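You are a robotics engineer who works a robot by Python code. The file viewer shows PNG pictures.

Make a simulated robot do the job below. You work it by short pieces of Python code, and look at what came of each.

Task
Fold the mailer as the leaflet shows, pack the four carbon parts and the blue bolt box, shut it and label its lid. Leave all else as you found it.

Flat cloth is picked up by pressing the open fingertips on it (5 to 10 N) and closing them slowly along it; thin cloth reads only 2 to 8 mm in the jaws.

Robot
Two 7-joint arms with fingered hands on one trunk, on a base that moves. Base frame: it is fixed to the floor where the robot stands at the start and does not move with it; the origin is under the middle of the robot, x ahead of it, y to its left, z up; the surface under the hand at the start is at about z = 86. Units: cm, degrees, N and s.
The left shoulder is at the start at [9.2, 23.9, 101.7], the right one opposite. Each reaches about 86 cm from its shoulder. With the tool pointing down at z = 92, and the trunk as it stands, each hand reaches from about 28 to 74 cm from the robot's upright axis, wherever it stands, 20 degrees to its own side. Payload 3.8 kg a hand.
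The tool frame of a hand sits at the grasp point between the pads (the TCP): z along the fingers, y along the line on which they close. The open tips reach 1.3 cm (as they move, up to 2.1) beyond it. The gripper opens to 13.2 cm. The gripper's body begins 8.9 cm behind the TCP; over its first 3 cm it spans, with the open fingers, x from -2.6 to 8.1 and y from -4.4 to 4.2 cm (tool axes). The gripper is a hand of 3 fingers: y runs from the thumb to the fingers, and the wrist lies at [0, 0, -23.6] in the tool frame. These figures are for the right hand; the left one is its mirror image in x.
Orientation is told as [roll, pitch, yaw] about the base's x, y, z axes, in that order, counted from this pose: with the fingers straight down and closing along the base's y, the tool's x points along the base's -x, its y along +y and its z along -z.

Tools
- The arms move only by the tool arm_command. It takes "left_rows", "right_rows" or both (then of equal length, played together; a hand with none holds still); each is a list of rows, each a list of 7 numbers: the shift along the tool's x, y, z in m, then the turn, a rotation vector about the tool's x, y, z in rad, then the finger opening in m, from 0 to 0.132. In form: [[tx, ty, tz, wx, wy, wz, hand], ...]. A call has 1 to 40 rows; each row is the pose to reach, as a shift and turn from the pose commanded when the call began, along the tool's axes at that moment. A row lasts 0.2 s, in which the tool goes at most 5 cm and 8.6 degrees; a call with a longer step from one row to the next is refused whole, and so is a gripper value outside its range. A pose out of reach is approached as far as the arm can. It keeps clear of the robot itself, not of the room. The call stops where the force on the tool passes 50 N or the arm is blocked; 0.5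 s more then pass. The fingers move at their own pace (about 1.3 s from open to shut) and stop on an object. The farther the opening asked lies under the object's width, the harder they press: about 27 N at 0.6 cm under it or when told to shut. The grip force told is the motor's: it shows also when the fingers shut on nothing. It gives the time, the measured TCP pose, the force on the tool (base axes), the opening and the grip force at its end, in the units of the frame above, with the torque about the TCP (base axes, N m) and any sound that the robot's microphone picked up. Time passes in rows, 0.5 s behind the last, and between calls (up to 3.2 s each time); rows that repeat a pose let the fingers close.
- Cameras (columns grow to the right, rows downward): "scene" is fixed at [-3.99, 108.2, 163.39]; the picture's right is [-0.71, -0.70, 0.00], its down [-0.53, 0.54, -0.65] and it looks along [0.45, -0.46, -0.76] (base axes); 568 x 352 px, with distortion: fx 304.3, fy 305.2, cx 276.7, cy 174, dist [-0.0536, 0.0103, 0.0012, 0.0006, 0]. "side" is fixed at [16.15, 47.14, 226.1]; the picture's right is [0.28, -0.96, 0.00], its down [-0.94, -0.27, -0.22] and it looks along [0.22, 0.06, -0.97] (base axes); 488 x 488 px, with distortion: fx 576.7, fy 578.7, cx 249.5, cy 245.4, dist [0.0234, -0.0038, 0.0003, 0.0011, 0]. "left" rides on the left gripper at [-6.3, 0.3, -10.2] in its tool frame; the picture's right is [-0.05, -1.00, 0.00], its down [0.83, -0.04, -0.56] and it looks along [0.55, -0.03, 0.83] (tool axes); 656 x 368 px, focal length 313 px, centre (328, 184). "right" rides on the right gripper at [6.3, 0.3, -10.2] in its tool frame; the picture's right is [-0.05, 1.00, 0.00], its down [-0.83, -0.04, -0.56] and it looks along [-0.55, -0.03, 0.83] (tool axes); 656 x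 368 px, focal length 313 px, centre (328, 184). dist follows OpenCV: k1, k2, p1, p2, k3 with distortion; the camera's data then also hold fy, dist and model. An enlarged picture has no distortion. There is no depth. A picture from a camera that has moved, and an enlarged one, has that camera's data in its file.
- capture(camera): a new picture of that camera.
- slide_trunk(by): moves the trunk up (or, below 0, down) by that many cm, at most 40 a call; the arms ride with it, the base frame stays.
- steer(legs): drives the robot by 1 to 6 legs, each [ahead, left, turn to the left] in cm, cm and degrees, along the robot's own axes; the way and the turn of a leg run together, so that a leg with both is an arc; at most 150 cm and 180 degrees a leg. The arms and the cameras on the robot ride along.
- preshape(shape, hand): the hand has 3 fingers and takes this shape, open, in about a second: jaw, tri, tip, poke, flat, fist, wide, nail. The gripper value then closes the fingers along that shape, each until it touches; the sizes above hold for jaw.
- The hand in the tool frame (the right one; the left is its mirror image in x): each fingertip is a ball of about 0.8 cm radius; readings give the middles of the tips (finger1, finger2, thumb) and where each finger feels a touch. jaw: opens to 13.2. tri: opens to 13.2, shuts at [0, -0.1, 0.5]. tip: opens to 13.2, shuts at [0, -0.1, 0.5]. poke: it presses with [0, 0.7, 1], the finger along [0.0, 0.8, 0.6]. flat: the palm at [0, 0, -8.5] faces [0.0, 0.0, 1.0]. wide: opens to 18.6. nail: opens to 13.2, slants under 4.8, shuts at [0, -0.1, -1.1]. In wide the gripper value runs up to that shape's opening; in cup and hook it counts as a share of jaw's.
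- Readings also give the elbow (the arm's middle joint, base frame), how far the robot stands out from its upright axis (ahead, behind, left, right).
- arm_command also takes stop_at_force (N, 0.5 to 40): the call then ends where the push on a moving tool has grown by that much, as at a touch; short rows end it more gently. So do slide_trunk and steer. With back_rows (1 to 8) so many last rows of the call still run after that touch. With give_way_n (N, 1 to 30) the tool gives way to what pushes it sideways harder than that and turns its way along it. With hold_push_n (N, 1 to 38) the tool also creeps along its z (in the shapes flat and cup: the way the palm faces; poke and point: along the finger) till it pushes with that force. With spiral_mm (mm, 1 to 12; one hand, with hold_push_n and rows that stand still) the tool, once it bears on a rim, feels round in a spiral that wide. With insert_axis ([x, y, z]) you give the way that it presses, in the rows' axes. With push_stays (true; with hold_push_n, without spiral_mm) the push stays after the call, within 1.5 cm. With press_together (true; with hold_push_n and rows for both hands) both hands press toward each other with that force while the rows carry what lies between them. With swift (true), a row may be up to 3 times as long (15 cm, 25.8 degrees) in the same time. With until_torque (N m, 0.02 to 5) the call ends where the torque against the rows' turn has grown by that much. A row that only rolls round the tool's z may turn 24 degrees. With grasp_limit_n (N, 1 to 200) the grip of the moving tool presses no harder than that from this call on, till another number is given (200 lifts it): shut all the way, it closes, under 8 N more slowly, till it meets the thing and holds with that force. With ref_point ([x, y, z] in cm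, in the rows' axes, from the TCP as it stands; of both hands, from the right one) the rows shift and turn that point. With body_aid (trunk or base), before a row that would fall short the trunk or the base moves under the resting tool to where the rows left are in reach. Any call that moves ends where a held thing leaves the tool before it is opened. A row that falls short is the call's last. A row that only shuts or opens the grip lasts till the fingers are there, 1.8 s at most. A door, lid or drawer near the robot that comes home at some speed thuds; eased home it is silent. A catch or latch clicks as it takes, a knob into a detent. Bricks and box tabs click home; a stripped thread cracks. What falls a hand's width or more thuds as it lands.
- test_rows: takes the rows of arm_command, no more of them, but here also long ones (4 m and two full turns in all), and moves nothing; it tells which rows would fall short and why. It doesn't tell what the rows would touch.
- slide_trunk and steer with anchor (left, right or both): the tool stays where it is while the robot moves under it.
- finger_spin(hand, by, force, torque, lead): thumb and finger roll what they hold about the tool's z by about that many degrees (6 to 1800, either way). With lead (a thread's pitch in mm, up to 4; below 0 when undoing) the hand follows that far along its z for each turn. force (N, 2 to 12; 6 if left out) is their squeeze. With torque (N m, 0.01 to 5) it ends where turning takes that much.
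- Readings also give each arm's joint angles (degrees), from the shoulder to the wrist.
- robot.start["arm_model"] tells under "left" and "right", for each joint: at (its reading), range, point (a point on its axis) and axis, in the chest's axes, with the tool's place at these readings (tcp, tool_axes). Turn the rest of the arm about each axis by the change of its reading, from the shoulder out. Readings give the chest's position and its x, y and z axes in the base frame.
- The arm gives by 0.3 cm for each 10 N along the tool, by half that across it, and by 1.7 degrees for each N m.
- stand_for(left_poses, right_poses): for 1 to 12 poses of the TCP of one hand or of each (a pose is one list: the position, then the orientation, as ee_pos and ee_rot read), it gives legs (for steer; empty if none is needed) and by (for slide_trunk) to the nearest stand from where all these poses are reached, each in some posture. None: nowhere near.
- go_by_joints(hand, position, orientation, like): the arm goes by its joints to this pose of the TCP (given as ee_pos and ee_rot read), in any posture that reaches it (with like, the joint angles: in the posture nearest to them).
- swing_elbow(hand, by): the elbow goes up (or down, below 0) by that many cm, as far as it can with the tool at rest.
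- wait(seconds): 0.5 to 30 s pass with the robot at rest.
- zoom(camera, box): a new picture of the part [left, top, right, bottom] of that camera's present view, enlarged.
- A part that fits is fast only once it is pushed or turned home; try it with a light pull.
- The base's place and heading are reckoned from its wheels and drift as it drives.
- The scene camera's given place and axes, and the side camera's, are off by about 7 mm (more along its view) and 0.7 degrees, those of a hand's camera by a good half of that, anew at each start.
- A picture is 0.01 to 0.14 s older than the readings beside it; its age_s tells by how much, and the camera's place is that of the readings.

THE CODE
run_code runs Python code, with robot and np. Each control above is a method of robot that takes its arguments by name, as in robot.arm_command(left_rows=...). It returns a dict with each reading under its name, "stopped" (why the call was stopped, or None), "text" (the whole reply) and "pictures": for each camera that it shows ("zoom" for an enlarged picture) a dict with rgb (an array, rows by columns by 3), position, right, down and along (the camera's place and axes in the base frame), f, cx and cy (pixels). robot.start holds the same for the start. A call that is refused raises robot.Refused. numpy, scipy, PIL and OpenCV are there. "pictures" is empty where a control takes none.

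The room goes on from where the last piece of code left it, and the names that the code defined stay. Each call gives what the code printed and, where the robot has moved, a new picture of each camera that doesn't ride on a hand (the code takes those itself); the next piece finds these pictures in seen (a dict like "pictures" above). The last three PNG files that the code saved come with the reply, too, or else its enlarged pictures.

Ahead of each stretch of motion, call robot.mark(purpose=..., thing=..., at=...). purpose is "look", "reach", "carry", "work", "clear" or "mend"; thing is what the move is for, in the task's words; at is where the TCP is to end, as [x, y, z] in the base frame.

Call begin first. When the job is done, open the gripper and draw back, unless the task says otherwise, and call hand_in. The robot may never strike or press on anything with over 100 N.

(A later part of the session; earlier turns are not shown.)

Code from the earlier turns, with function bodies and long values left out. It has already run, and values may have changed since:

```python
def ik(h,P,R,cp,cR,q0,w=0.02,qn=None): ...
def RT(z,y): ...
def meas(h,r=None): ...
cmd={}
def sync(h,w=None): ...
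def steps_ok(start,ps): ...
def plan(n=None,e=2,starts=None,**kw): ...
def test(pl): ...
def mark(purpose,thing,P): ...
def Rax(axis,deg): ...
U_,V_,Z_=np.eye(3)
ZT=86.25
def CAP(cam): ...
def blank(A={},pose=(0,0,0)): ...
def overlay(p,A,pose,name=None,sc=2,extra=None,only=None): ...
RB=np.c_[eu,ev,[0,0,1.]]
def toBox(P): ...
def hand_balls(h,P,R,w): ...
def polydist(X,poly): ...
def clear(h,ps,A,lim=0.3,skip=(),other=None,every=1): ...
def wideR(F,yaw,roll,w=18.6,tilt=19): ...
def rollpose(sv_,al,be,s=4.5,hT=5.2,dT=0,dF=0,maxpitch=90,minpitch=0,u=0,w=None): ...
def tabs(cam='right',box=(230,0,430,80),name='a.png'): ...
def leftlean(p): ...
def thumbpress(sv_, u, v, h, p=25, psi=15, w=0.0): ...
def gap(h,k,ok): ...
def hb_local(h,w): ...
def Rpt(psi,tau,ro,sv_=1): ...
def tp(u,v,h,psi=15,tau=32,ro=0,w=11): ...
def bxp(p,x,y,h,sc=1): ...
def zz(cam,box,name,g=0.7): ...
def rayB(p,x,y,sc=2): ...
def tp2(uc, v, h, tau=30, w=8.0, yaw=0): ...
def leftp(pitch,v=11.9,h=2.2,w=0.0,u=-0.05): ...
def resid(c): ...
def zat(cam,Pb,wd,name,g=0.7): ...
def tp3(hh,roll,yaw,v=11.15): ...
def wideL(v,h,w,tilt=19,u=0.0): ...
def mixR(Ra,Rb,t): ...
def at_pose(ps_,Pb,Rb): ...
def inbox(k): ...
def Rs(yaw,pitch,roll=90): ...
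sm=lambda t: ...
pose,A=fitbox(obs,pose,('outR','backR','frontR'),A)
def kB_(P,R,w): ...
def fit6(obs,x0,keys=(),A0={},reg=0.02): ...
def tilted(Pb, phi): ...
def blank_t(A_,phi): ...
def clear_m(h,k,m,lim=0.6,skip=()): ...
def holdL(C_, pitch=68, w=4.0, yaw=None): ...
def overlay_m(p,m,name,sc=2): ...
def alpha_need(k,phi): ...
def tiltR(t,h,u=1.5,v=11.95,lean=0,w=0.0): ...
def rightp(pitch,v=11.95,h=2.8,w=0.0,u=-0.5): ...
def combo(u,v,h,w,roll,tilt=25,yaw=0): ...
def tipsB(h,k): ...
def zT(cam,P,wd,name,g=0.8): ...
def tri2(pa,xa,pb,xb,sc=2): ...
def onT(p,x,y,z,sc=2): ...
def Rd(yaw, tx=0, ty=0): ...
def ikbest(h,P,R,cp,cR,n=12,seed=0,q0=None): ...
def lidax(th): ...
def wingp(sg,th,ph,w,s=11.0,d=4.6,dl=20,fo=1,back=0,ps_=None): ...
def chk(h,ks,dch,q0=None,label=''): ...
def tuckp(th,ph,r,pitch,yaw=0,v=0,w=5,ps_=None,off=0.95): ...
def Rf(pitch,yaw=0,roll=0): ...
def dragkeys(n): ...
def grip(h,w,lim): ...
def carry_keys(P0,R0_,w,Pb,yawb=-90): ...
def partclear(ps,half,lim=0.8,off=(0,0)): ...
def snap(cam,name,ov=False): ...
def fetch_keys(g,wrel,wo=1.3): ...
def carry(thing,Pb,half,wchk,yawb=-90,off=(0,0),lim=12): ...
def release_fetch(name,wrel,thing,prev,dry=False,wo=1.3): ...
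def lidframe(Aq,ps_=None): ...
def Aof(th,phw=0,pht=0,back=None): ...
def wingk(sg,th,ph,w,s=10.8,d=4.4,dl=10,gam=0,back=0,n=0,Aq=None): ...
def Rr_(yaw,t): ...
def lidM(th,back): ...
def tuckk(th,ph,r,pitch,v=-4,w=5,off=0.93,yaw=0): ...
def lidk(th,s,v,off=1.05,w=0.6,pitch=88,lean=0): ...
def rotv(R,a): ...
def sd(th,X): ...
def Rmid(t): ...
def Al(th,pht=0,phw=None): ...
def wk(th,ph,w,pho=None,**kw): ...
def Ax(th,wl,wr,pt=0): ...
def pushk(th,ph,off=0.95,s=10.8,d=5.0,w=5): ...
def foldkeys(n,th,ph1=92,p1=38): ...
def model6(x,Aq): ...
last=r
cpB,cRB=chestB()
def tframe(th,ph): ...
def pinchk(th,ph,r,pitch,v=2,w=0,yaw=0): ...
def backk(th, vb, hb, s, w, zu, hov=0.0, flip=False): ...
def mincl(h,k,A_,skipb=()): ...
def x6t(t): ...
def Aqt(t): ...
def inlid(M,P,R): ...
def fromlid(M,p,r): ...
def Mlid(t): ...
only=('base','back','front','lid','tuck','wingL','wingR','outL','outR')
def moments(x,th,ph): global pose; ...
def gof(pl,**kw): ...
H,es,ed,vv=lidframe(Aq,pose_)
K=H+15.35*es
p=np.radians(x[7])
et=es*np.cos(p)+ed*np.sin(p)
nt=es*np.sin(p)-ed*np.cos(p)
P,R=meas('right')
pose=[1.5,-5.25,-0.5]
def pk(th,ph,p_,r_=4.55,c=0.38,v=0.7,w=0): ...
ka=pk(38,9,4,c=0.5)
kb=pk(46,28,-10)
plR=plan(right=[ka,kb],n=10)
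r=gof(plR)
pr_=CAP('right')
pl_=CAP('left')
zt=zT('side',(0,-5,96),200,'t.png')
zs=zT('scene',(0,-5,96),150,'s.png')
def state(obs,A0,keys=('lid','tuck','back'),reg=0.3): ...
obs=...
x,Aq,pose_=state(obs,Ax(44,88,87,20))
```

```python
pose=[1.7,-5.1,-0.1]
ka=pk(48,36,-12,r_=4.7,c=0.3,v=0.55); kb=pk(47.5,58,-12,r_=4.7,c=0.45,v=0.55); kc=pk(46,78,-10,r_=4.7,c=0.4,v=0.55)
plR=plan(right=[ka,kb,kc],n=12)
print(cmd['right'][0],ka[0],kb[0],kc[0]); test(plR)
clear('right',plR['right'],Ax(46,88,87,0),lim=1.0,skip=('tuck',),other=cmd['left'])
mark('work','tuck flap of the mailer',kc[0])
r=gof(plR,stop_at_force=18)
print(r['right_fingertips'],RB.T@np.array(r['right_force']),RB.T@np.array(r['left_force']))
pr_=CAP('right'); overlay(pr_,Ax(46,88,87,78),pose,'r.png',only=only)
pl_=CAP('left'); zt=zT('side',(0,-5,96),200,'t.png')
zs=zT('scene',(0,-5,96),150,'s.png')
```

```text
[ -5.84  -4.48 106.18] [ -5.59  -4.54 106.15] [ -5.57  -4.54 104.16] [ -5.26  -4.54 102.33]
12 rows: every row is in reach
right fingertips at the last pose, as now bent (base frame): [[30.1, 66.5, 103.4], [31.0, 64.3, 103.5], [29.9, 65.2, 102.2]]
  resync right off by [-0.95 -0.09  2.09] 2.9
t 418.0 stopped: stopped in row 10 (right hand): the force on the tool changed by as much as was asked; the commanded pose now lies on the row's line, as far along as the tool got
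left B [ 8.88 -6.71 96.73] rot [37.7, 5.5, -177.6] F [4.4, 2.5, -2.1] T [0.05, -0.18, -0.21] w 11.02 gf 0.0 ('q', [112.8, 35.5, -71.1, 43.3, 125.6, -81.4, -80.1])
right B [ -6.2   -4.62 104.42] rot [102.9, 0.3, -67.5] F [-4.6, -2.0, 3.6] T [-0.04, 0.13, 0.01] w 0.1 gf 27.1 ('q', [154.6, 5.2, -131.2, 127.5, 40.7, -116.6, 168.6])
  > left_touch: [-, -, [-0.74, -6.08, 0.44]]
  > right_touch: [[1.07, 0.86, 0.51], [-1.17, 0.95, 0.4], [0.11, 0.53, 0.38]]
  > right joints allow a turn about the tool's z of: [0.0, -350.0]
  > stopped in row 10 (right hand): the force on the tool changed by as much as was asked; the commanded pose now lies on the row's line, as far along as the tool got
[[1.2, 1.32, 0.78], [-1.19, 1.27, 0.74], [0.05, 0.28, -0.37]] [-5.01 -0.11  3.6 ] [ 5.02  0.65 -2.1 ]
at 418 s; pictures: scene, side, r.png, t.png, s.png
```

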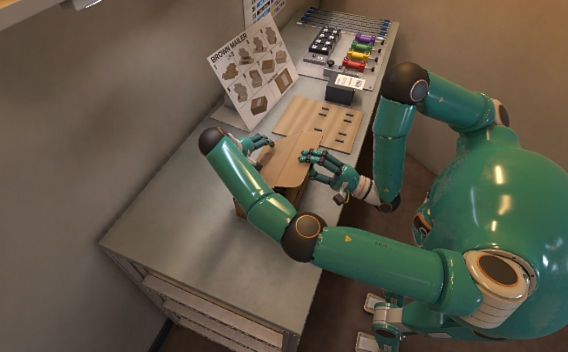

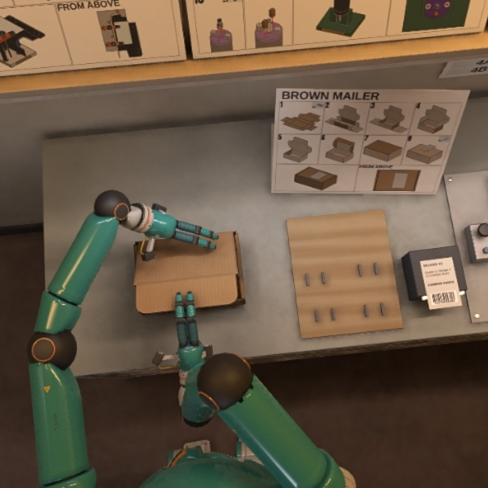

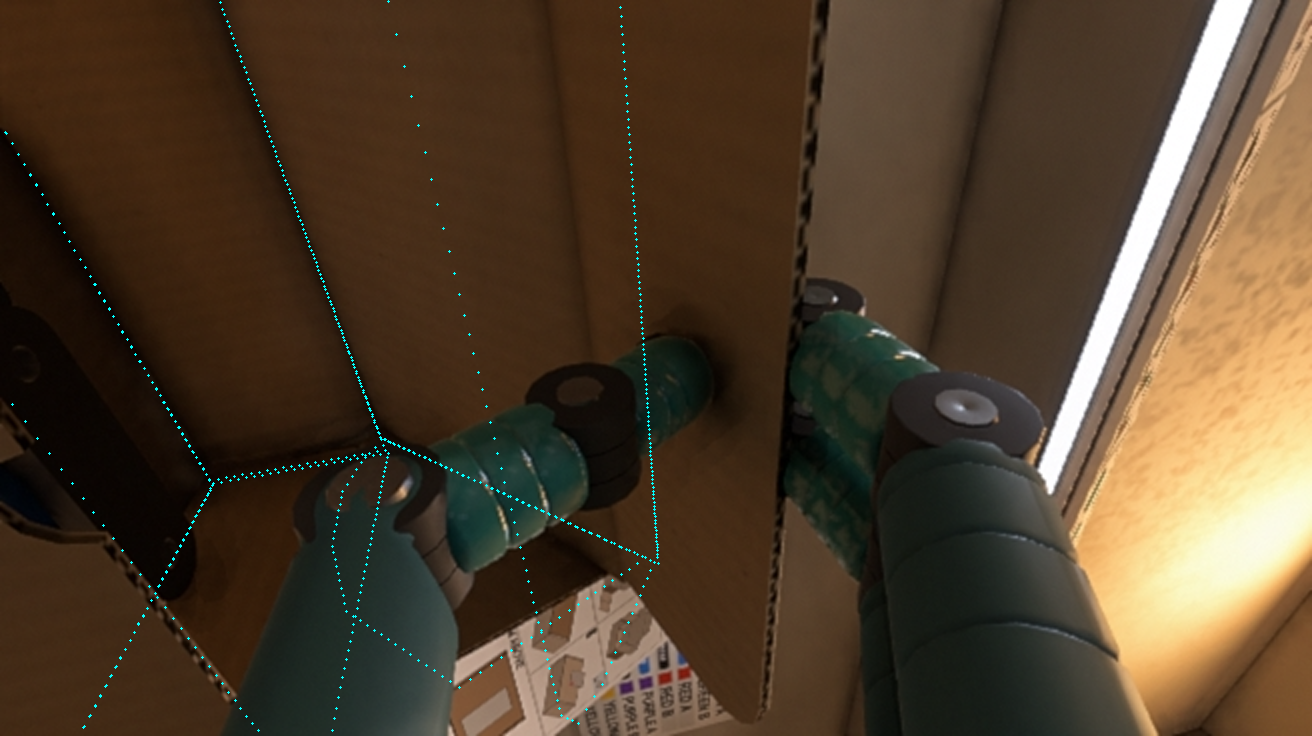

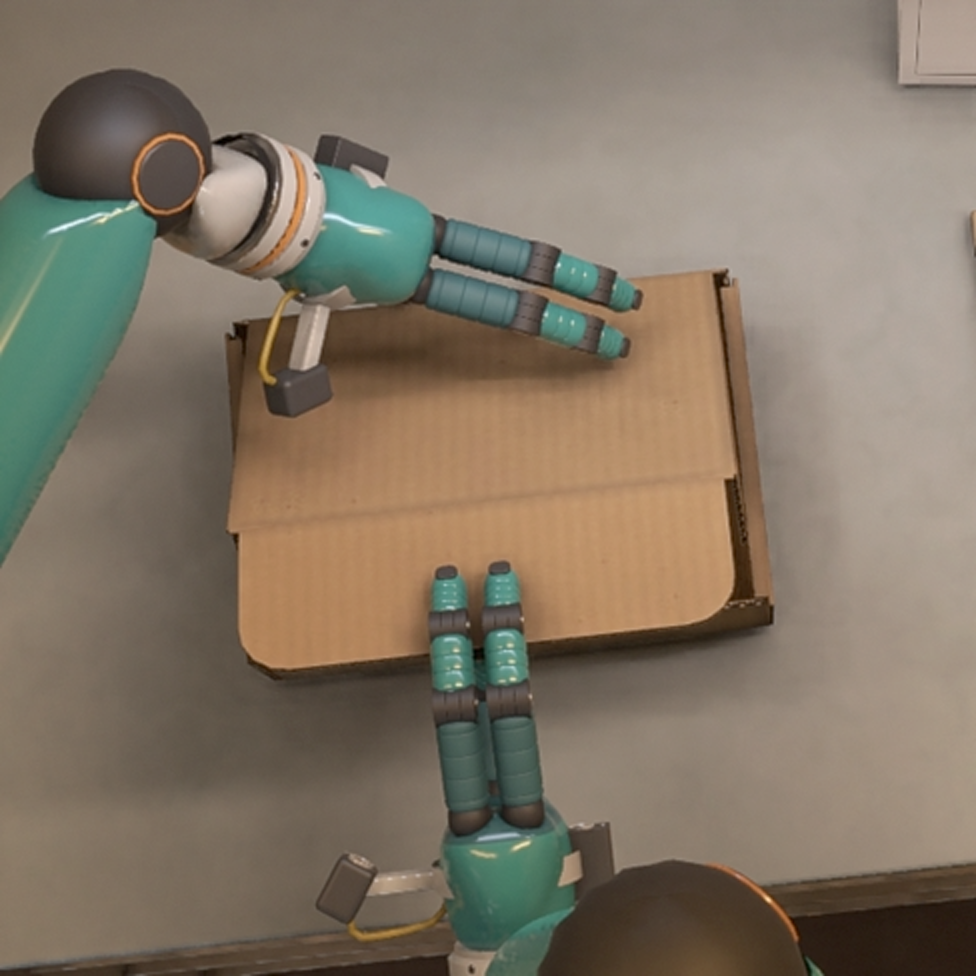

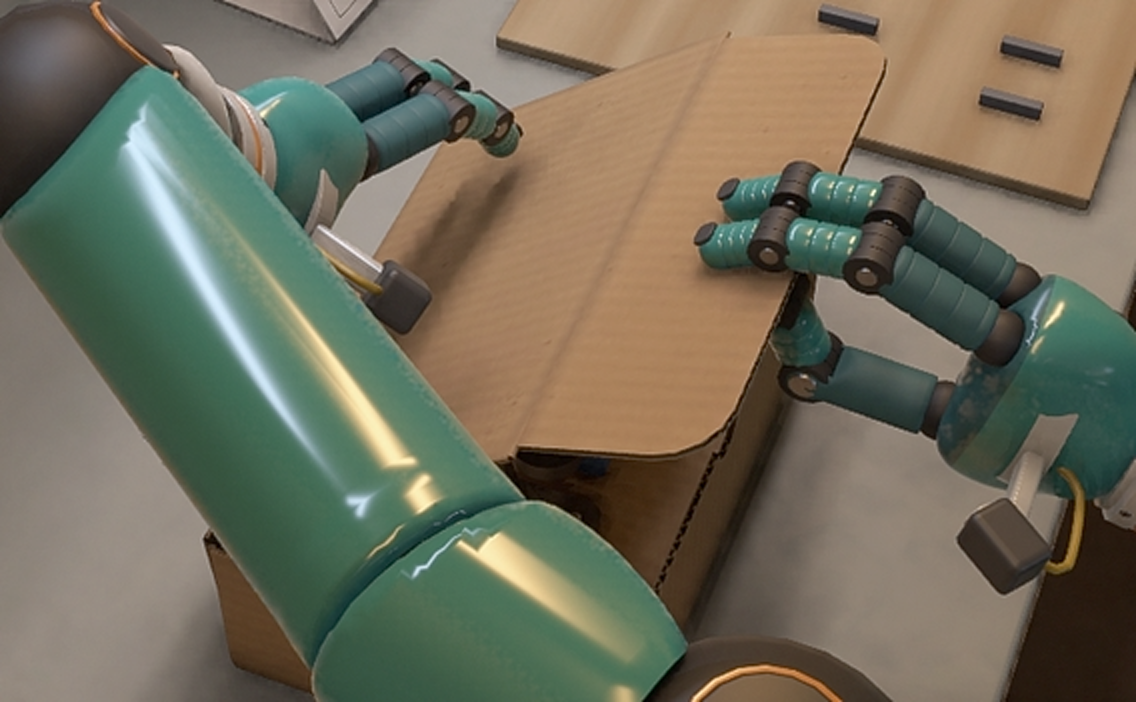

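```python
obs=[(zt,'lid',0,249,320,2),(zt,'lid',3,713,270,2),(zt,'lid',1,228,531,2),(zt,'lid',2,736,477,2),(zt,'front',3,773,623,2),(zt,'front',0,277,679,2),(zt,'tuck',3,280,669,2),(zt,'tuck',4,690,623,2),
 (pr_,'wingR',6,607,574,2),(pr_,'tuck',4,762,716,2),(pr_,'base',1,208,478,2),
 (zs,'lid',1,512,449,2),(zs,'lid',2,727,34,2),(zs,'base',0,232,665,2)]
x,Aq,pose_=state(obs,Ax(40,88,87,20))
overlay(pr_,Aq,pose_,'r.png',only=only)
zs2=zT('scene',(-6,-4.5,104),50,'s.png')
P,R=meas('right'); print('pitch',np.degrees(np.arcsin(-R[2,2])))
```

```text
pose [ 1.64 -5.08  0.62] about u 0.64 about v 0.05 dz -0.0 {'lid': 55.3, 'tuck': 17.4, 'back': 85.6} res cm [0.09 0.25 0.04 0.17 0.57 0.28 0.29 0.01 0.22 0.03 0.23 0.15 0.07 0.08]
theta 39.1 H [10.08 -4.99 93.98] M crease -25.4 M hinge -19.8 Fn 1.5 Ft -6.0
  R tip r 4.44 off 0.64 v 1.73
  R tip r 4.46 off 0.56 v -0.66
  R tip r 4.8 off -0.88 v 0.59
  L tip s,d,v 7.25 -1.8 -6.1 rel hinge [-4.42 -6.15  5.97]
  L tip s,d,v 5.62 -3.35 -6.92 rel hinge [-2.17 -6.94  6.14]
  L tip s,d,v -1.53 0.59 2.6 rel hinge [ 0.79  2.61 -1.42]
tuck tip box [-10.12  -0.    20.04]
pitch -12.8998201202833
at 418 s; pictures: r.png, s.png
```

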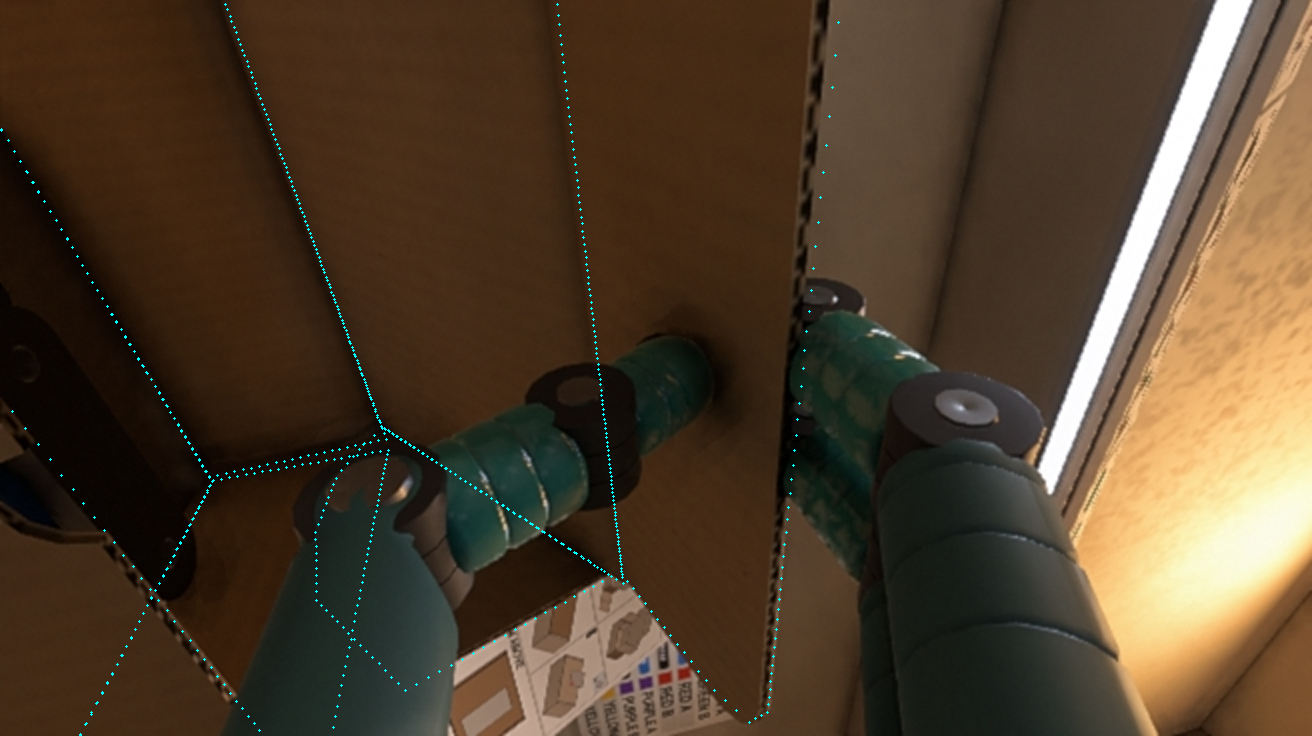

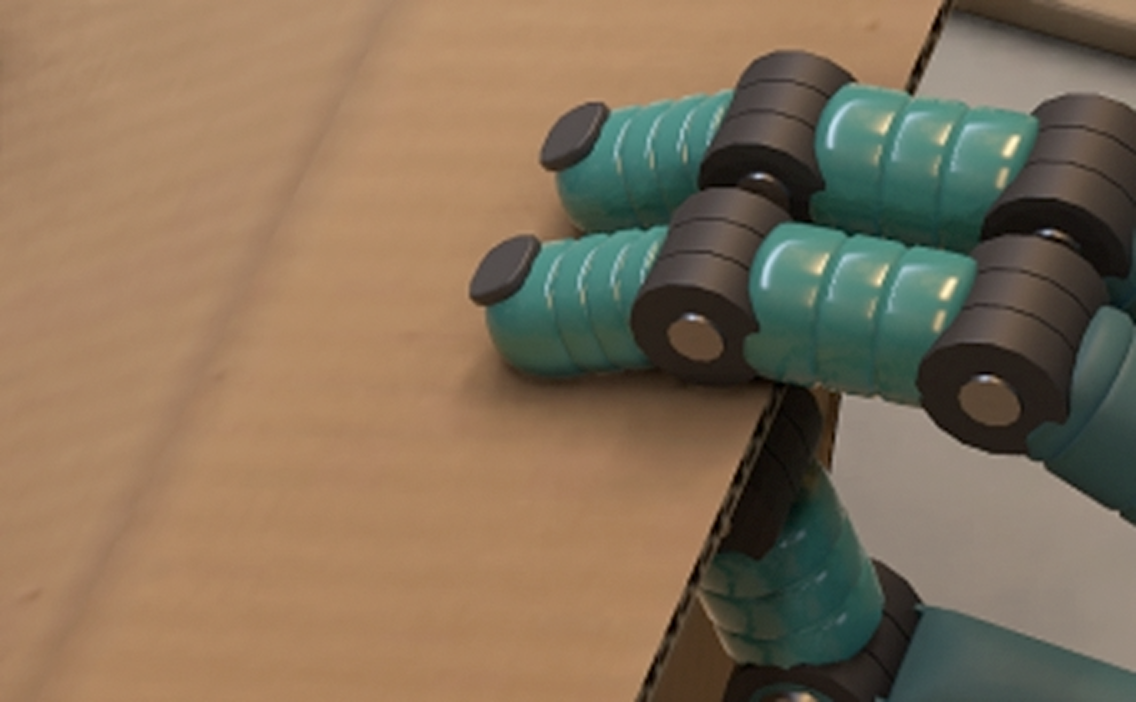

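```python
sync('left',11); sync('right',0)
PL,RL=meas('left'); Pt=PL+RL@np.array([0,-6.4,0.4]); print('thumb',Pt)
def rotL(a,base=None):
    P,R,w=base or cmd['left']; c=P+R@np.array([0,-6.4,0.4]); Rr=Rax(V_,a); return [c+Rr@(P-c),Rr@R,w]
Hh=np.array([9.95,-5.0,93.98]); pose=[2.15,-5.05,0.4]
def polar(e,rho,p_,v=0.55,w=0):
    R=Rax(Z_,pose[2]-0.5)@RT((np.cos(np.radians(p_)),0,-np.sin(np.radians(p_))),(np.sin(np.radians(p_)),0,np.cos(np.radians(p_))))
    X=Hh+rho*np.array([-np.cos(np.radians(e)),0,np.sin(np.radians(e))])+v*V_
    return [X-R@np.array([0,0.5,0.35]),R,w]
P,R=meas('right'); X=P+R@np.array([0,0.5,0.35])-Hh; print('now rho',np.hypot(X[0],X[2]),'e',np.degrees(np.arctan2(X[2],-X[0])))
for a in (6,8,10):
    k=rotL(a); q,e=ik('left',k[0],k[1],cpB,cRB,np.array(last['left_joint angles'])); print(a,q.round(0),round(e,2))
    for th_ in (52,55): clear('left',[k],Ax(th_,88,87,30),lim=1.2)
k1=polar(46.2,19.15,-12); k2=polar(43.8,17.4,-12)
q=np.array(last['right_joint angles'])
for k in (k1,k2):
    q,e=ik('right',k[0],k[1],cpB,cRB,q); print(k[0].round(2),q.round(0),round(e,2))
```

```text
thumb [10.9  -2.31 92.52]
now rho 19.35520767889649 e 34.653158365383625
6 [114.  22. -51.  16. 108. -97. -87.] 0.01
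left 0 [ 7.2 -1.7 10.7] ['back/thtip -0.1', 'lid/thtip+ 0.2']
left 0 [ 7.2 -1.7 10.7] ['back/thtip -0.1', 'lid/f1tip -0.1']
8 [117.  21. -71.  11. 128. -96. -90.] 0.57
left 0 [ 7.3 -1.7 10.7] ['back/thtip -0.1', 'lid/thtip+ 0.3']
left 0 [ 7.3 -1.7 10.7] ['back/thtip -0.1', 'lid/thtip+ 0.3']
10 [117.  21. -78.  11. 135. -97. -89.] 1.17
left 0 [ 7.5 -1.7 10.8] ['back/thtip -0.1', 'lid/thtip+ 0.3']
left 0 [ 7.5 -1.7 10.8] ['back/thtip -0.1', 'lid/thtip+ 0.3']
[ -3.54  -4.45 107.24] [ 151.   16. -127.  126.   31. -115.  155.] 0.0
[ -2.85  -4.45 105.46] [ 149.   14. -129.  124.   30. -115.  157.] 0.0
at 418 s; pictures: none, as the robot has not moved
```

```python
def rotL(a,b,base=None):
    P,R,w=base or cmd['left']; c=P+R@np.array([0,-6.4,0.4]); Rr=Rax(V_,a)@Rax(U_,-b); return [c+Rr@(P-c),Rr@R,w]
for a,b in ((3,6),(3,9),(4,8),(2,12)):
    k=rotL(a,b); q,e=ik('left',k[0],k[1],cpB,cRB,np.array(last['left_joint angles'])); print(a,b,q.round(0),round(e,2))
    for th_ in (52,55,57):
        m=blank(Ax(th_,88,87,30),pose); B=hand_balls('left',*k); d={n:polydist(np.array([P]),m['lid'])[0]-r_-0.15 for n,P,r_ in B}
        print('   ',th_,{n:round(v,1) for n,v in d.items() if v<1.3 and not n.startswith('th')})
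```

```text
3 6 [106.  32. -50.  37. 113. -89. -81.] 0.0
    52 {'f1tip': np.float64(0.3), 'f1tip+': np.float64(0.9), 'cam': np.float64(0.4)}
    55 {'f1tip': np.float64(-0.1), 'f1tip+': np.float64(0.4), 'f1dip': np.float64(1.0), 'cam': np.float64(-0.2)}
    57 {'f1tip': np.float64(-0.4), 'f1tip+': np.float64(0.1), 'f1dip': np.float64(0.7), 'cam': np.float64(-0.6)}
3 9 [104.  33. -48.  39. 113. -88. -82.] 0.0
    52 {'f1tip': np.float64(0.6), 'f1tip+': np.float64(1.1), 'cam': np.float64(0.2)}
    55 {'f1tip': np.float64(0.1), 'f1tip+': np.float64(0.6), 'f1dip': np.float64(1.2), 'cam': np.float64(-0.4)}
    57 {'f1tip': np.float64(-0.2), 'f1tip+': np.float64(0.3), 'f1dip': np.float64(0.9), 'cam': np.float64(-0.8)}
4 8 [106.  31. -48.  36. 113. -90. -82.] 0.0
    52 {'f1tip': np.float64(0.7), 'f1tip+': np.float64(1.2), 'cam': np.float64(0.5)}
    55 {'f1tip': np.float64(0.2), 'f1tip+': np.float64(0.8), 'cam': np.float64(-0.1)}
    57 {'f1tip': np.float64(-0.1), 'f1tip+': np.float64(0.5), 'f1dip': np.float64(1.0), 'cam': np.float64(-0.5)}
2 12 [102.  34. -45.  43. 114. -87. -82.] 0.0
    52 {'f1tip': np.float64(0.6), 'f1tip+': np.float64(1.2), 'cam': np.float64(-0.2)}
    55 {'f1tip': np.float64(0.2), 'f1tip+': np.float64(0.7), 'f1dip': np.float64(1.2), 'cam': np.float64(-0.9)}
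    57 {'f1tip': np.float64(-0.1), 'f1tip+': np.float64(0.3), 'f1dip': np.float64(0.9), 'cam': np.float64(-1.3)}
at 418 s; pictures: none, as the robot has not moved
```

```python
kL=rotL(4.5,5)
k1=polar(45.4,18.95,-12); k2=polar(42.8,17.2,-12)
p1=plan(left=[kL],right=[k1],n=6,e=1)
p2=plan(right=[k2],n=7,e=1,starts={'right':k1})
pl={'left':p1['left']+[kL]*len(p2['right']),'right':p1['right']+p2['right']}
test(pl)
mark('work','tuck flap of the mailer',k2[0])
r=gof(pl,stop_at_force=24)
print(r['right_fingertips'],RB.T@np.array(r['right_force']),RB.T@np.array(r['left_force']))
pr_=CAP('right'); overlay(pr_,Ax(52,88,87,50),pose,'r.png',only=only)
pl_=CAP('left'); zt=zT('side',(0,-5,96),200,'t.png')
zs=zT('scene',(0,-5,98),160,'s.png')
```

```text
13 rows: every row is in reach
left fingertips at the last pose, as now bent (base frame): [[43.0, 64.1, 101.0], [45.4, 64.2, 101.1], [44.0, 73.3, 92.4]]
right fingertips at the last pose, as now bent (base frame): [[32.3, 67.7, 106.4], [33.2, 65.4, 106.4], [32.0, 66.2, 105.2]]
t 421.5 stopped: None
left B [ 9.36 -6.26 97.14] rot [44.0, 3.4, -176.6] F [8.6, 5.4, -0.6] T [0.16, -0.36, -0.38] w 11.06 gf 0.0 ('q', [111.5, 31.8, -68.3, 32.2, 129.3, -86.5, -85.2])
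right B [ -3.18  -4.45 105.58] rot [103.4, 0.2, -67.4] F [-8.5, -5.3, 10.7] T [0.15, -0.31, -0.04] w 0.09 gf 27.3 ('q', [149.1, 12.6, -129.7, 123.9, 30.2, -116.0, 158.3])
  > left_touch: [[-1.7, 6.49, 1.26], -, [-0.6, -6.32, 0.54]]
  > right_touch: [[1.06, 0.89, 0.73], [-1.31, 0.86, 0.57], [0.05, 0.86, -0.09]]
  > left joints allow a turn about the tool's z of: [90.0, -260.0]
  > right joints allow a turn about the tool's z of: [10.0, -350.0]
[[1.22, 1.41, 0.78], [-1.22, 1.37, 0.7], [0.06, 0.18, -0.23]] [-9.87 -1.69 10.7 ] [10.    1.74 -0.6 ]
at 422 s; pictures: scene, side, r.png, t.png, s.png
```

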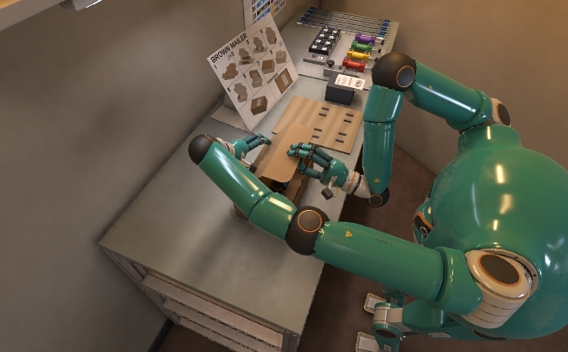

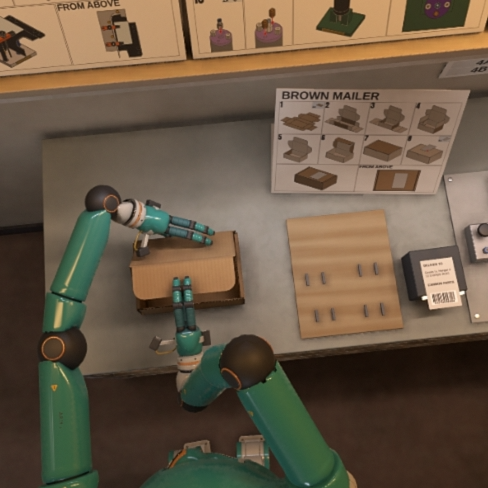

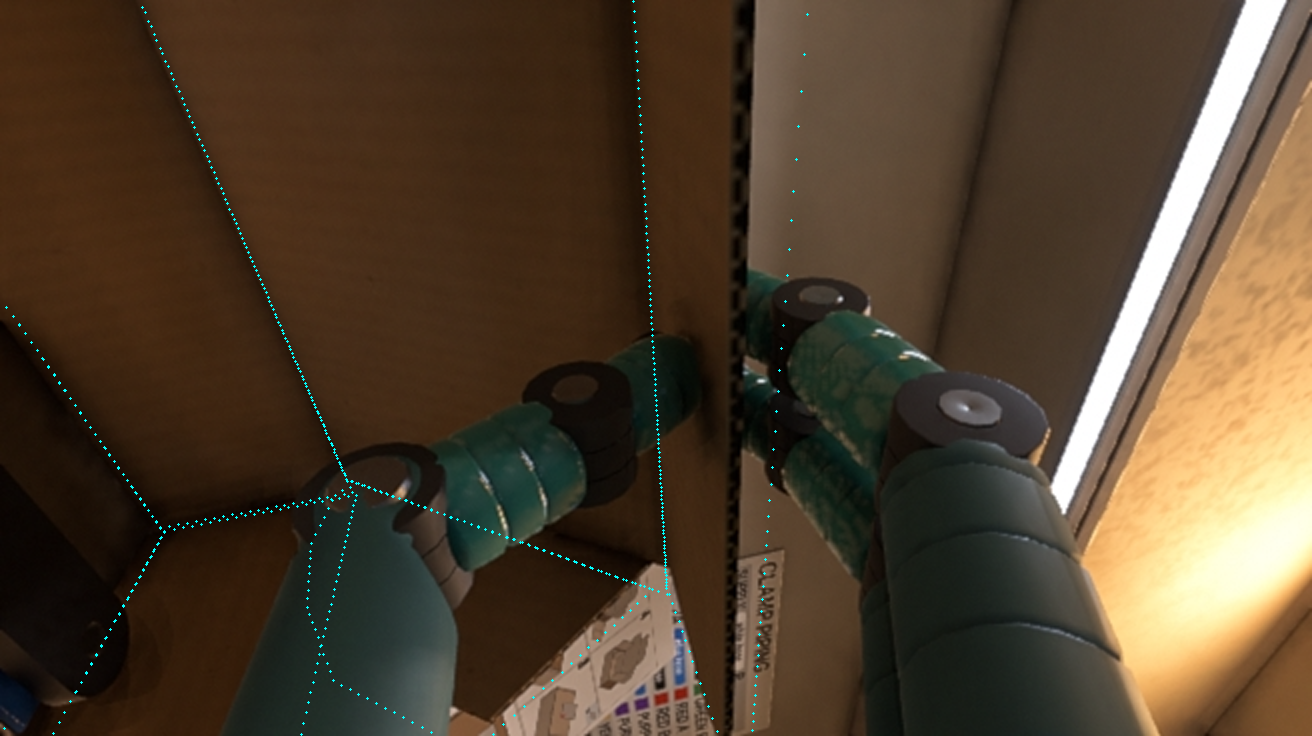

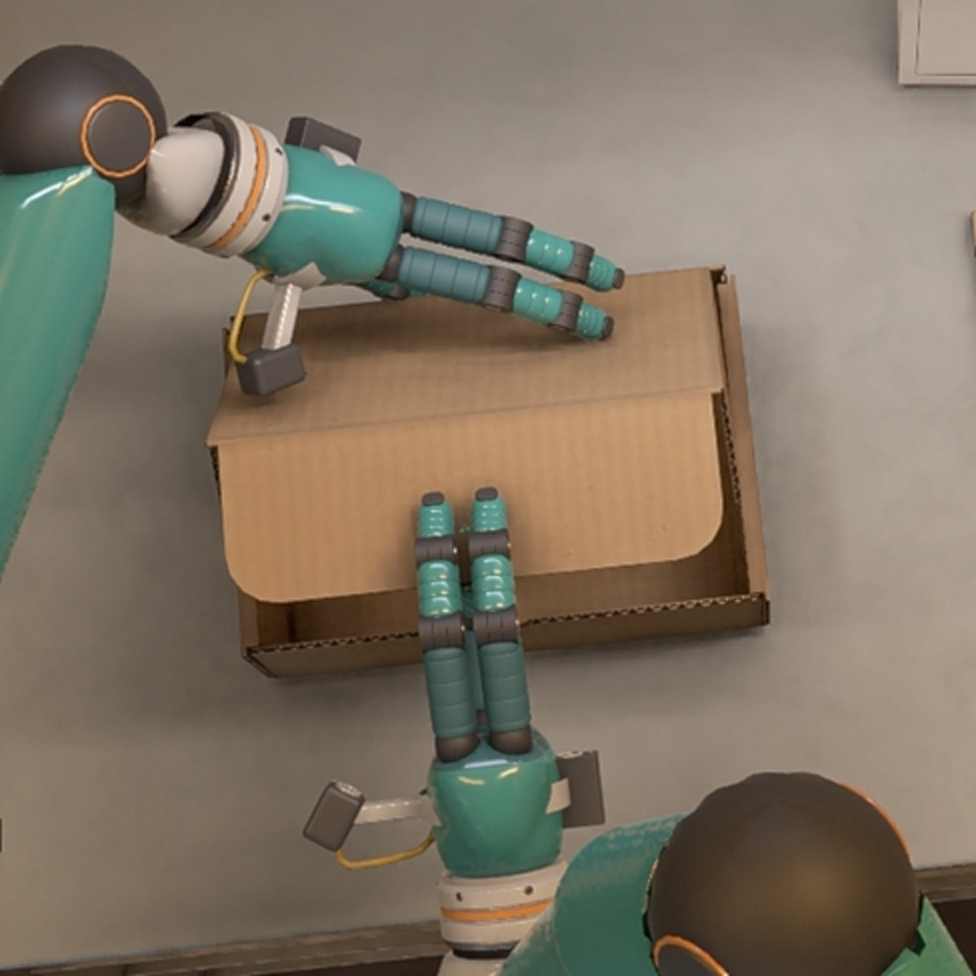

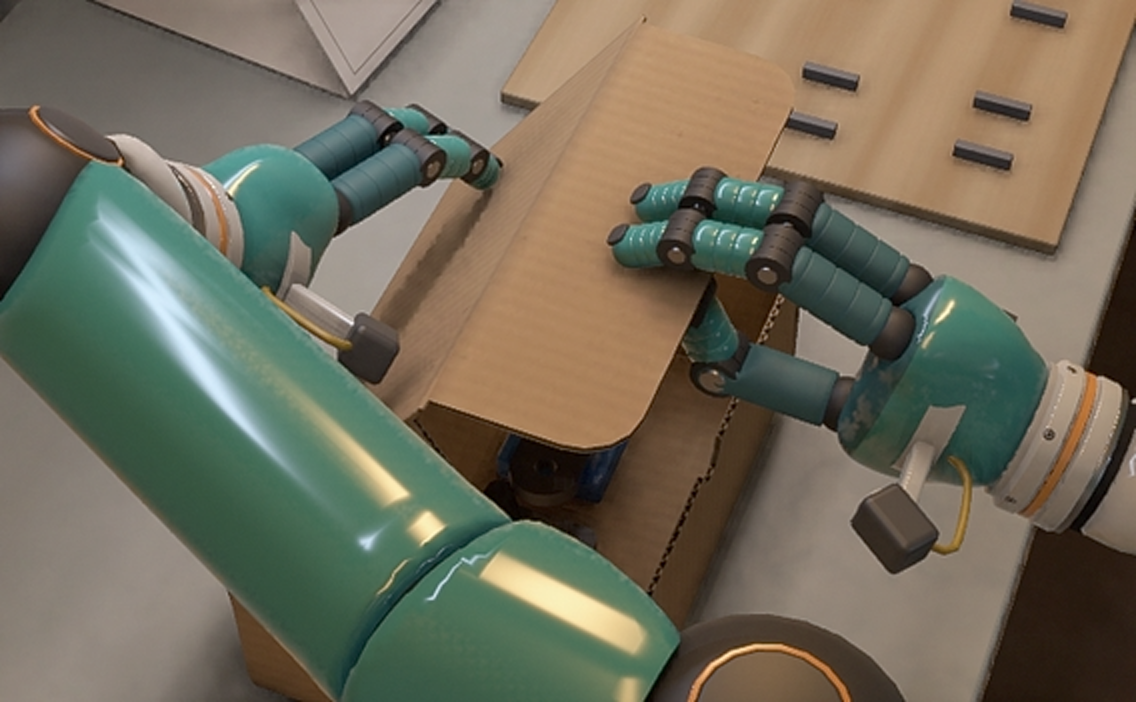

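```python
obs=[(zt,'lid',3,712,266,2),(zt,'lid',1,207,443,2),(zt,'lid',2,724,388,2),(zt,'front',3,768,624,2),(zt,'front',0,274,677,2),(zt,'tuck',3,268,603,2),(zt,'tuck',4,678,557,2),(zt,'front',1,252,652,2),
 (pr_,'wingR',6,655,563,2),(pr_,'base',1,160,522,2),
 (zs,'lid',1,424,402,2),(zs,'lid',2,644,18,2),(zs,'base',0,253,684,2),(zs,'tuck',3,630,437,2)]
x,Aq,pose_=state(obs,dict(Ax(53,88,87,55),back=86,lid=41))
overlay(pr_,Aq,pose_,'r.png',only=only); overlay(pl_,Aq,pose_,'l.png',only=only)
print(cmd['right'][0]-meas('right')[0],cmd['left'][0]-meas('left')[0])
```

```text
pose [ 1.71 -5.    0.47] about u 0.33 about v -0.04 dz 0.04 {'lid': 40.8, 'tuck': 66.2, 'back': 84.1} res cm [0.33 0.08 0.2  0.44 0.32 0.58 0.06 0.06 0.08 0.95 0.18 0.17 0.16 0.23]
theta 55.1 H [10.36 -4.93 93.96] M crease -26.0 M hinge 4.4 Fn 12.4 Ft -7.6
  R tip r 4.13 off 1.41 v 1.8
  R tip r 4.21 off 1.36 v -0.64
  R tip r 5.09 off 0.14 v 0.65
  L tip s,d,v 8.15 -0.87 -5.44 rel hinge [-3.91 -5.47  7.19]
  L tip s,d,v 6.8 -2.65 -6.21 rel hinge [-1.67 -6.22  7.09]
  L tip s,d,v -1.73 0.32 2.78 rel hinge [ 0.7   2.79 -1.61]
tuck tip box [-7.15 -0.   18.92]
[ 0.27  0.   -0.48] [-0.11 -0.07  0.1 ]
at 422 s; pictures: r.png, l.png
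```

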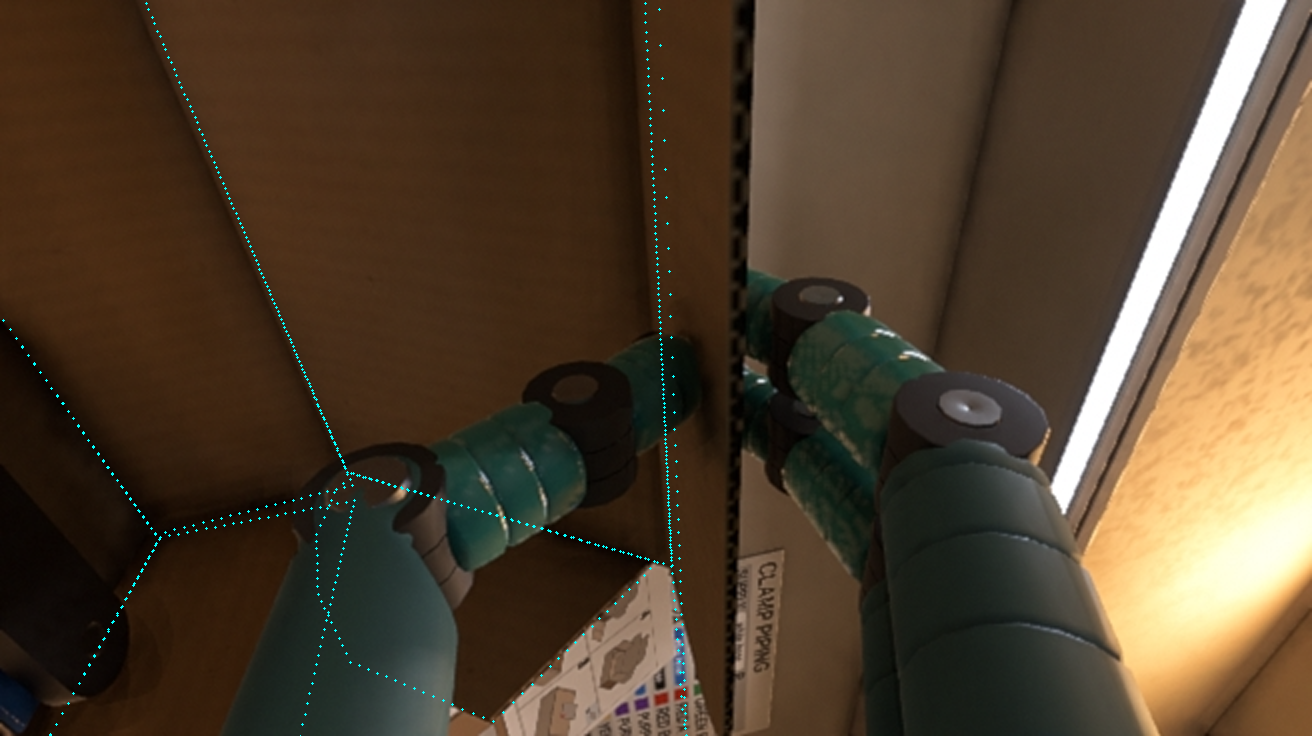

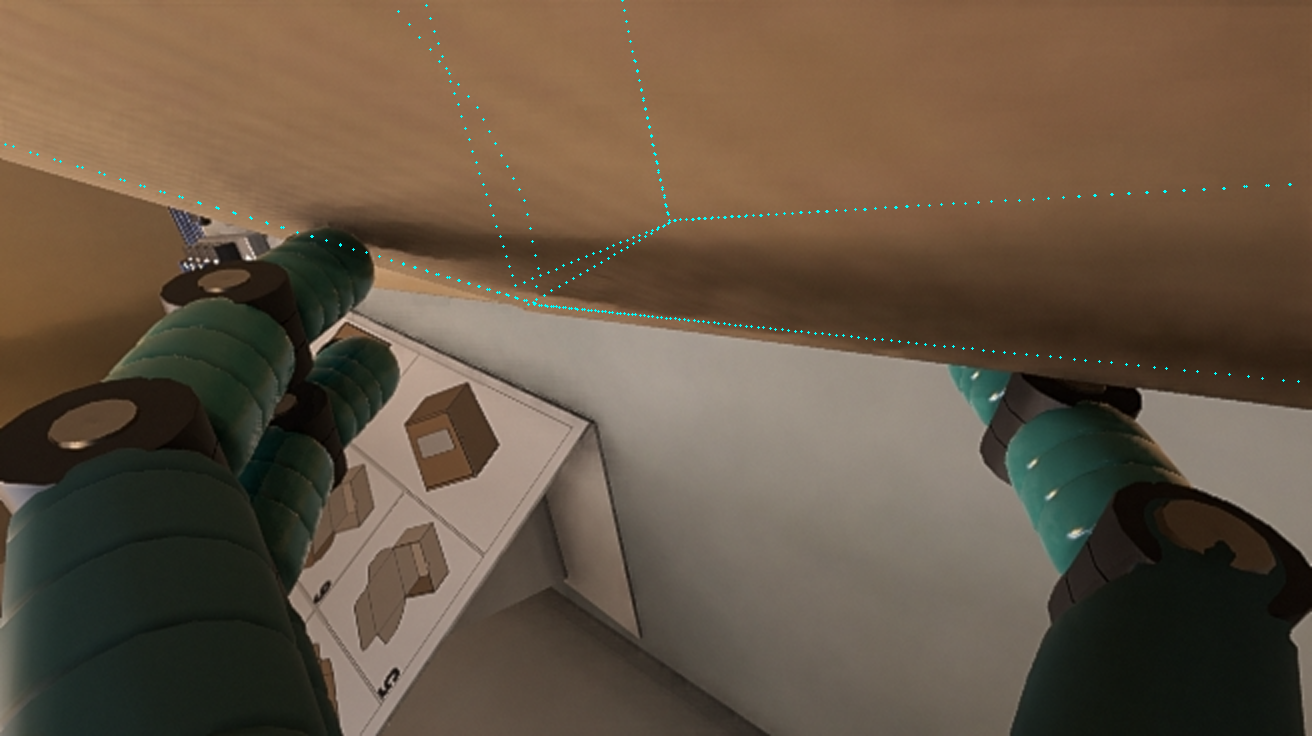

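```python
BACK=84.8
def Ab(th,ph,back=None):
    b=back or BACK; return dict(A,front=90.0,back=b,lid=180-th-b,wingL=88,wingR=87.5,tuck=ph)
pose=[1.62,-5.03,0.45]
def tfr(th,ph):
    H,es,ed,vv=lidframe(Ab(th,ph)); p=np.radians(ph); return H+15.35*es, es*np.cos(p)+ed*np.sin(p), es*np.sin(p)-ed*np.cos(p), vv
print(lidframe(Ab(50,0))[0])
def fk_(th,ph,r_,p_,w,ty=0.3,off=0.72,c=0.25,v=0.55):
    K,et,nt,vv=tfr(th,ph); pp=np.radians(p_)
    R=Rax(Z_,pose[2]-0.3)@RT((np.cos(pp),0,-np.sin(pp)),(np.sin(pp),0,np.cos(pp)))
    return [K+r_*et+(off-c)*nt+v*vv-R@np.array([0,w/2+0.8+ty,0.6]),R,w]
print(cmd['right'][0],fk_(54.5,56.5,4.3,-12,0,0.6,c=0.5)[0])
S=[(52.5,69,4.2,-8,0,0.45),(51.5,79,3.95,0,0.2,0.35),(50.5,88,3.7,9,4.4,0.3),(49,101,3.5,15,4.4,0.25),(47,105,3.3,32,4.4,0.1),(40,106,3.2,45,4.4,0),(33,106,3.2,45,4.4,0),(26,105,3.2,45,4.4,0),(19,100,3.2,45,4.4,0)]
q=np.array(last['right_joint angles'])
for s_ in S:
    k=fk_(*s_,off=0.72 if s_[3]<20 else 1.0); q,e=ik('right',k[0],k[1],cpB,cRB,q); K,et,nt,vv=tfr(*s_[:2])
    print(s_,k[0].round(1),q.round(0),round(e,2),'tip',toBox(K+7.15*et).round(1))
    m=blank(Ab(*s_[:2]),pose); B=hand_balls('right',*k)
    for pn in ('front','tuck','lid'):
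        d={n:round(float(polydist(np.array([P]),m[pn])[0]-r_-0.15),1) for n,P,r_ in B}; print('     ',pn,{n:v for n,v in d.items() if v<1.0 and not n.startswith('f2')})
```

```text
[10.17 -4.96 93.97]
[ -2.91  -4.45 105.1 ] [ -3.35  -4.52 105.04]
(52.5, 69, 4.2, -8, 0, 0.45) [ -3.8  -4.5 104.1] [ 147.   16. -126.  126.   30. -115.  154.] 0.0 tip [-7.6 -0.  17.9]
      front {}
      tuck {'f1tip': -1.0, 'f1tip+': -0.3, 'f1dip': 0.4, 'thtip': 0.4, 'thtip+': 0.8}
      lid {}
(51.5, 79, 3.95, 0, 0.2, 0.35) [ -3.7  -4.5 103.3] [ 136.   26. -112.  128.   23. -115.  137.] 0.0 tip [-7.3 -0.  16.4]
      front {}
      tuck {'f1tip': -0.9, 'f1tip+': 0.1, 'thtip': 0.2, 'thtip+': 0.3, 'thdip': 0.4}
      lid {}
(50.5, 88, 3.7, 9, 4.4, 0.3) [ -3.9  -4.5 100.8] [ 129.   30. -104.  129.   24. -112.  130.] 0.0 tip [-6.9 -0.  15.2]
      front {}
      tuck {'f1tip': -0.7, 'f1tip+': 0.3}
      lid {}
(49, 101, 3.5, 15, 4.4, 0.25) [ -3.8  -4.5 100.1] [ 130.   32. -102.  129.   30. -107.  128.] 0.0 tip [-5.9 -0.  13.7]
      front {}
      tuck {'f1tip': -0.6, 'f1tip+': 0.5}
      lid {}
(47, 105, 3.3, 32, 4.4, 0.1) [ -4.8  -4.5 100.5] [133.  39. -93. 127.  50. -95. 120.] 0.0 tip [-5.7 -0.  12.9]
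      front {}
      tuck {'f1tip': -0.2, 'f1tip+': 0.8}
      lid {}
(40, 106, 3.2, 45, 4.4, 0) [-6.1 -4.5 99.5] [133.  42. -88. 124.  64. -89. 113.] 0.0 tip [-6.1  0.  11.1]
      front {}
      tuck {'f1tip': -0.2, 'f1tip+': 0.5}
      lid {}
(33, 106, 3.2, 45, 4.4, 0) [-6.9 -4.5 97.8] [132.  40. -90. 125.  62. -89. 116.] 0.0 tip [-6.4  0.   9.2]
      front {}
      tuck {'f1tip': -0.2, 'f1tip+': 0.4}
      lid {}
(26, 105, 3.2, 45, 4.4, 0) [-7.5 -4.5 96. ] [131.  39. -91. 126.  59. -89. 119.] 0.0 tip [-6.6  0.   7.4]
      front {}
      tuck {'f1tip': -0.3, 'f1tip+': 0.3, 'f1dip': 0.9}
      lid {}
(19, 100, 3.2, 45, 4.4, 0) [-8.1 -4.5 94.2] [129.  38. -93. 127.  57. -90. 121.] 0.0 tip [-7.1  0.   5.7]
      front {}
      tuck {'f1tip': -0.3, 'f1tip+': 0.2, 'f1dip': 0.8}
      lid {}
at 422 s; pictures: none, as the robot has not moved
```

```python
S=[(52.5,69,4.2,-8,0,0.45),(51.5,79,3.95,0,0,0.35),(50.5,88,3.7,9,4.4,0.3),(49,100,3.5,15,4.4,0.25)]
ks=[fk_(*s_) for s_ in S]
for k,du in zip(ks,(0.35,0.25,0.1,0.1)): k[0]=k[0]+du*U_
ps=[]; a=cmd['right']
for k,n in zip(ks,(3,2,4,3)):
    for t in np.arange(1,n+1)/n: ps.append([a[0]+(k[0]-a[0])*t,mixR(a[1],k[1],t),a[2]+(k[2]-a[2])*t])
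    a=k
print(steps_ok(cmd['right'],ps)); test({'right':ps})
mark('work','tuck flap of the mailer',ps[-1][0])
r=gof({'right':ps},grasp_limit_n=12)
print(r['right_fingertips'],RB.T@np.array(r['right_force']),RB.T@np.array(r['left_force']))
pr_=CAP('right'); overlay(pr_,Ab(49,100),pose,'r.png',only=only)
pl_=CAP('left'); zt=zT('side',(0,-5,96),200,'t.png')
zs=zT('scene',(0,-5,98),160,'s.png')
```

```text
True
12 rows: every row is in reach
right fingertips at the last pose, as now bent (base frame): [[32.1, 67.5, 101.2], [33.0, 65.3, 101.2], [31.4, 65.9, 100.3]]
t 424.6 stopped: None
left B [ 9.39 -6.5  97.21] rot [44.1, 2.7, -176.5] F [4.1, 2.8, -0.7] T [0.11, -0.17, -0.2] w 11.02 gf 0.1 ('q', [111.4, 31.8, -68.4, 32.3, 129.4, -86.6, -84.7])
right B [ -3.71  -4.51 100.27] rot [75.8, 0.0, -67.4] F [-3.6, -2.3, 5.5] T [0.09, -0.18, -0.04] w 4.89 gf 0.0 ('q', [147.2, 25.6, -117.6, 128.4, 39.2, -95.7, 145.7])
  > left_touch: [-, -, [-0.75, -6.14, 0.51]]
  > right_touch: [[1.15, 3.22, 1.36], [-1.19, 3.32, 1.33], -]
  > right joints allow a turn about the tool's z of: [70.0, -340.0]
[[1.23, 3.34, 0.37], [-1.19, 3.29, 0.38], [0.02, -3.08, 0.48]] [-4.2  -0.77  5.5 ] [ 4.85  1.04 -0.7 ]
at 425 s; pictures: scene, side, r.png, t.png, s.png
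```

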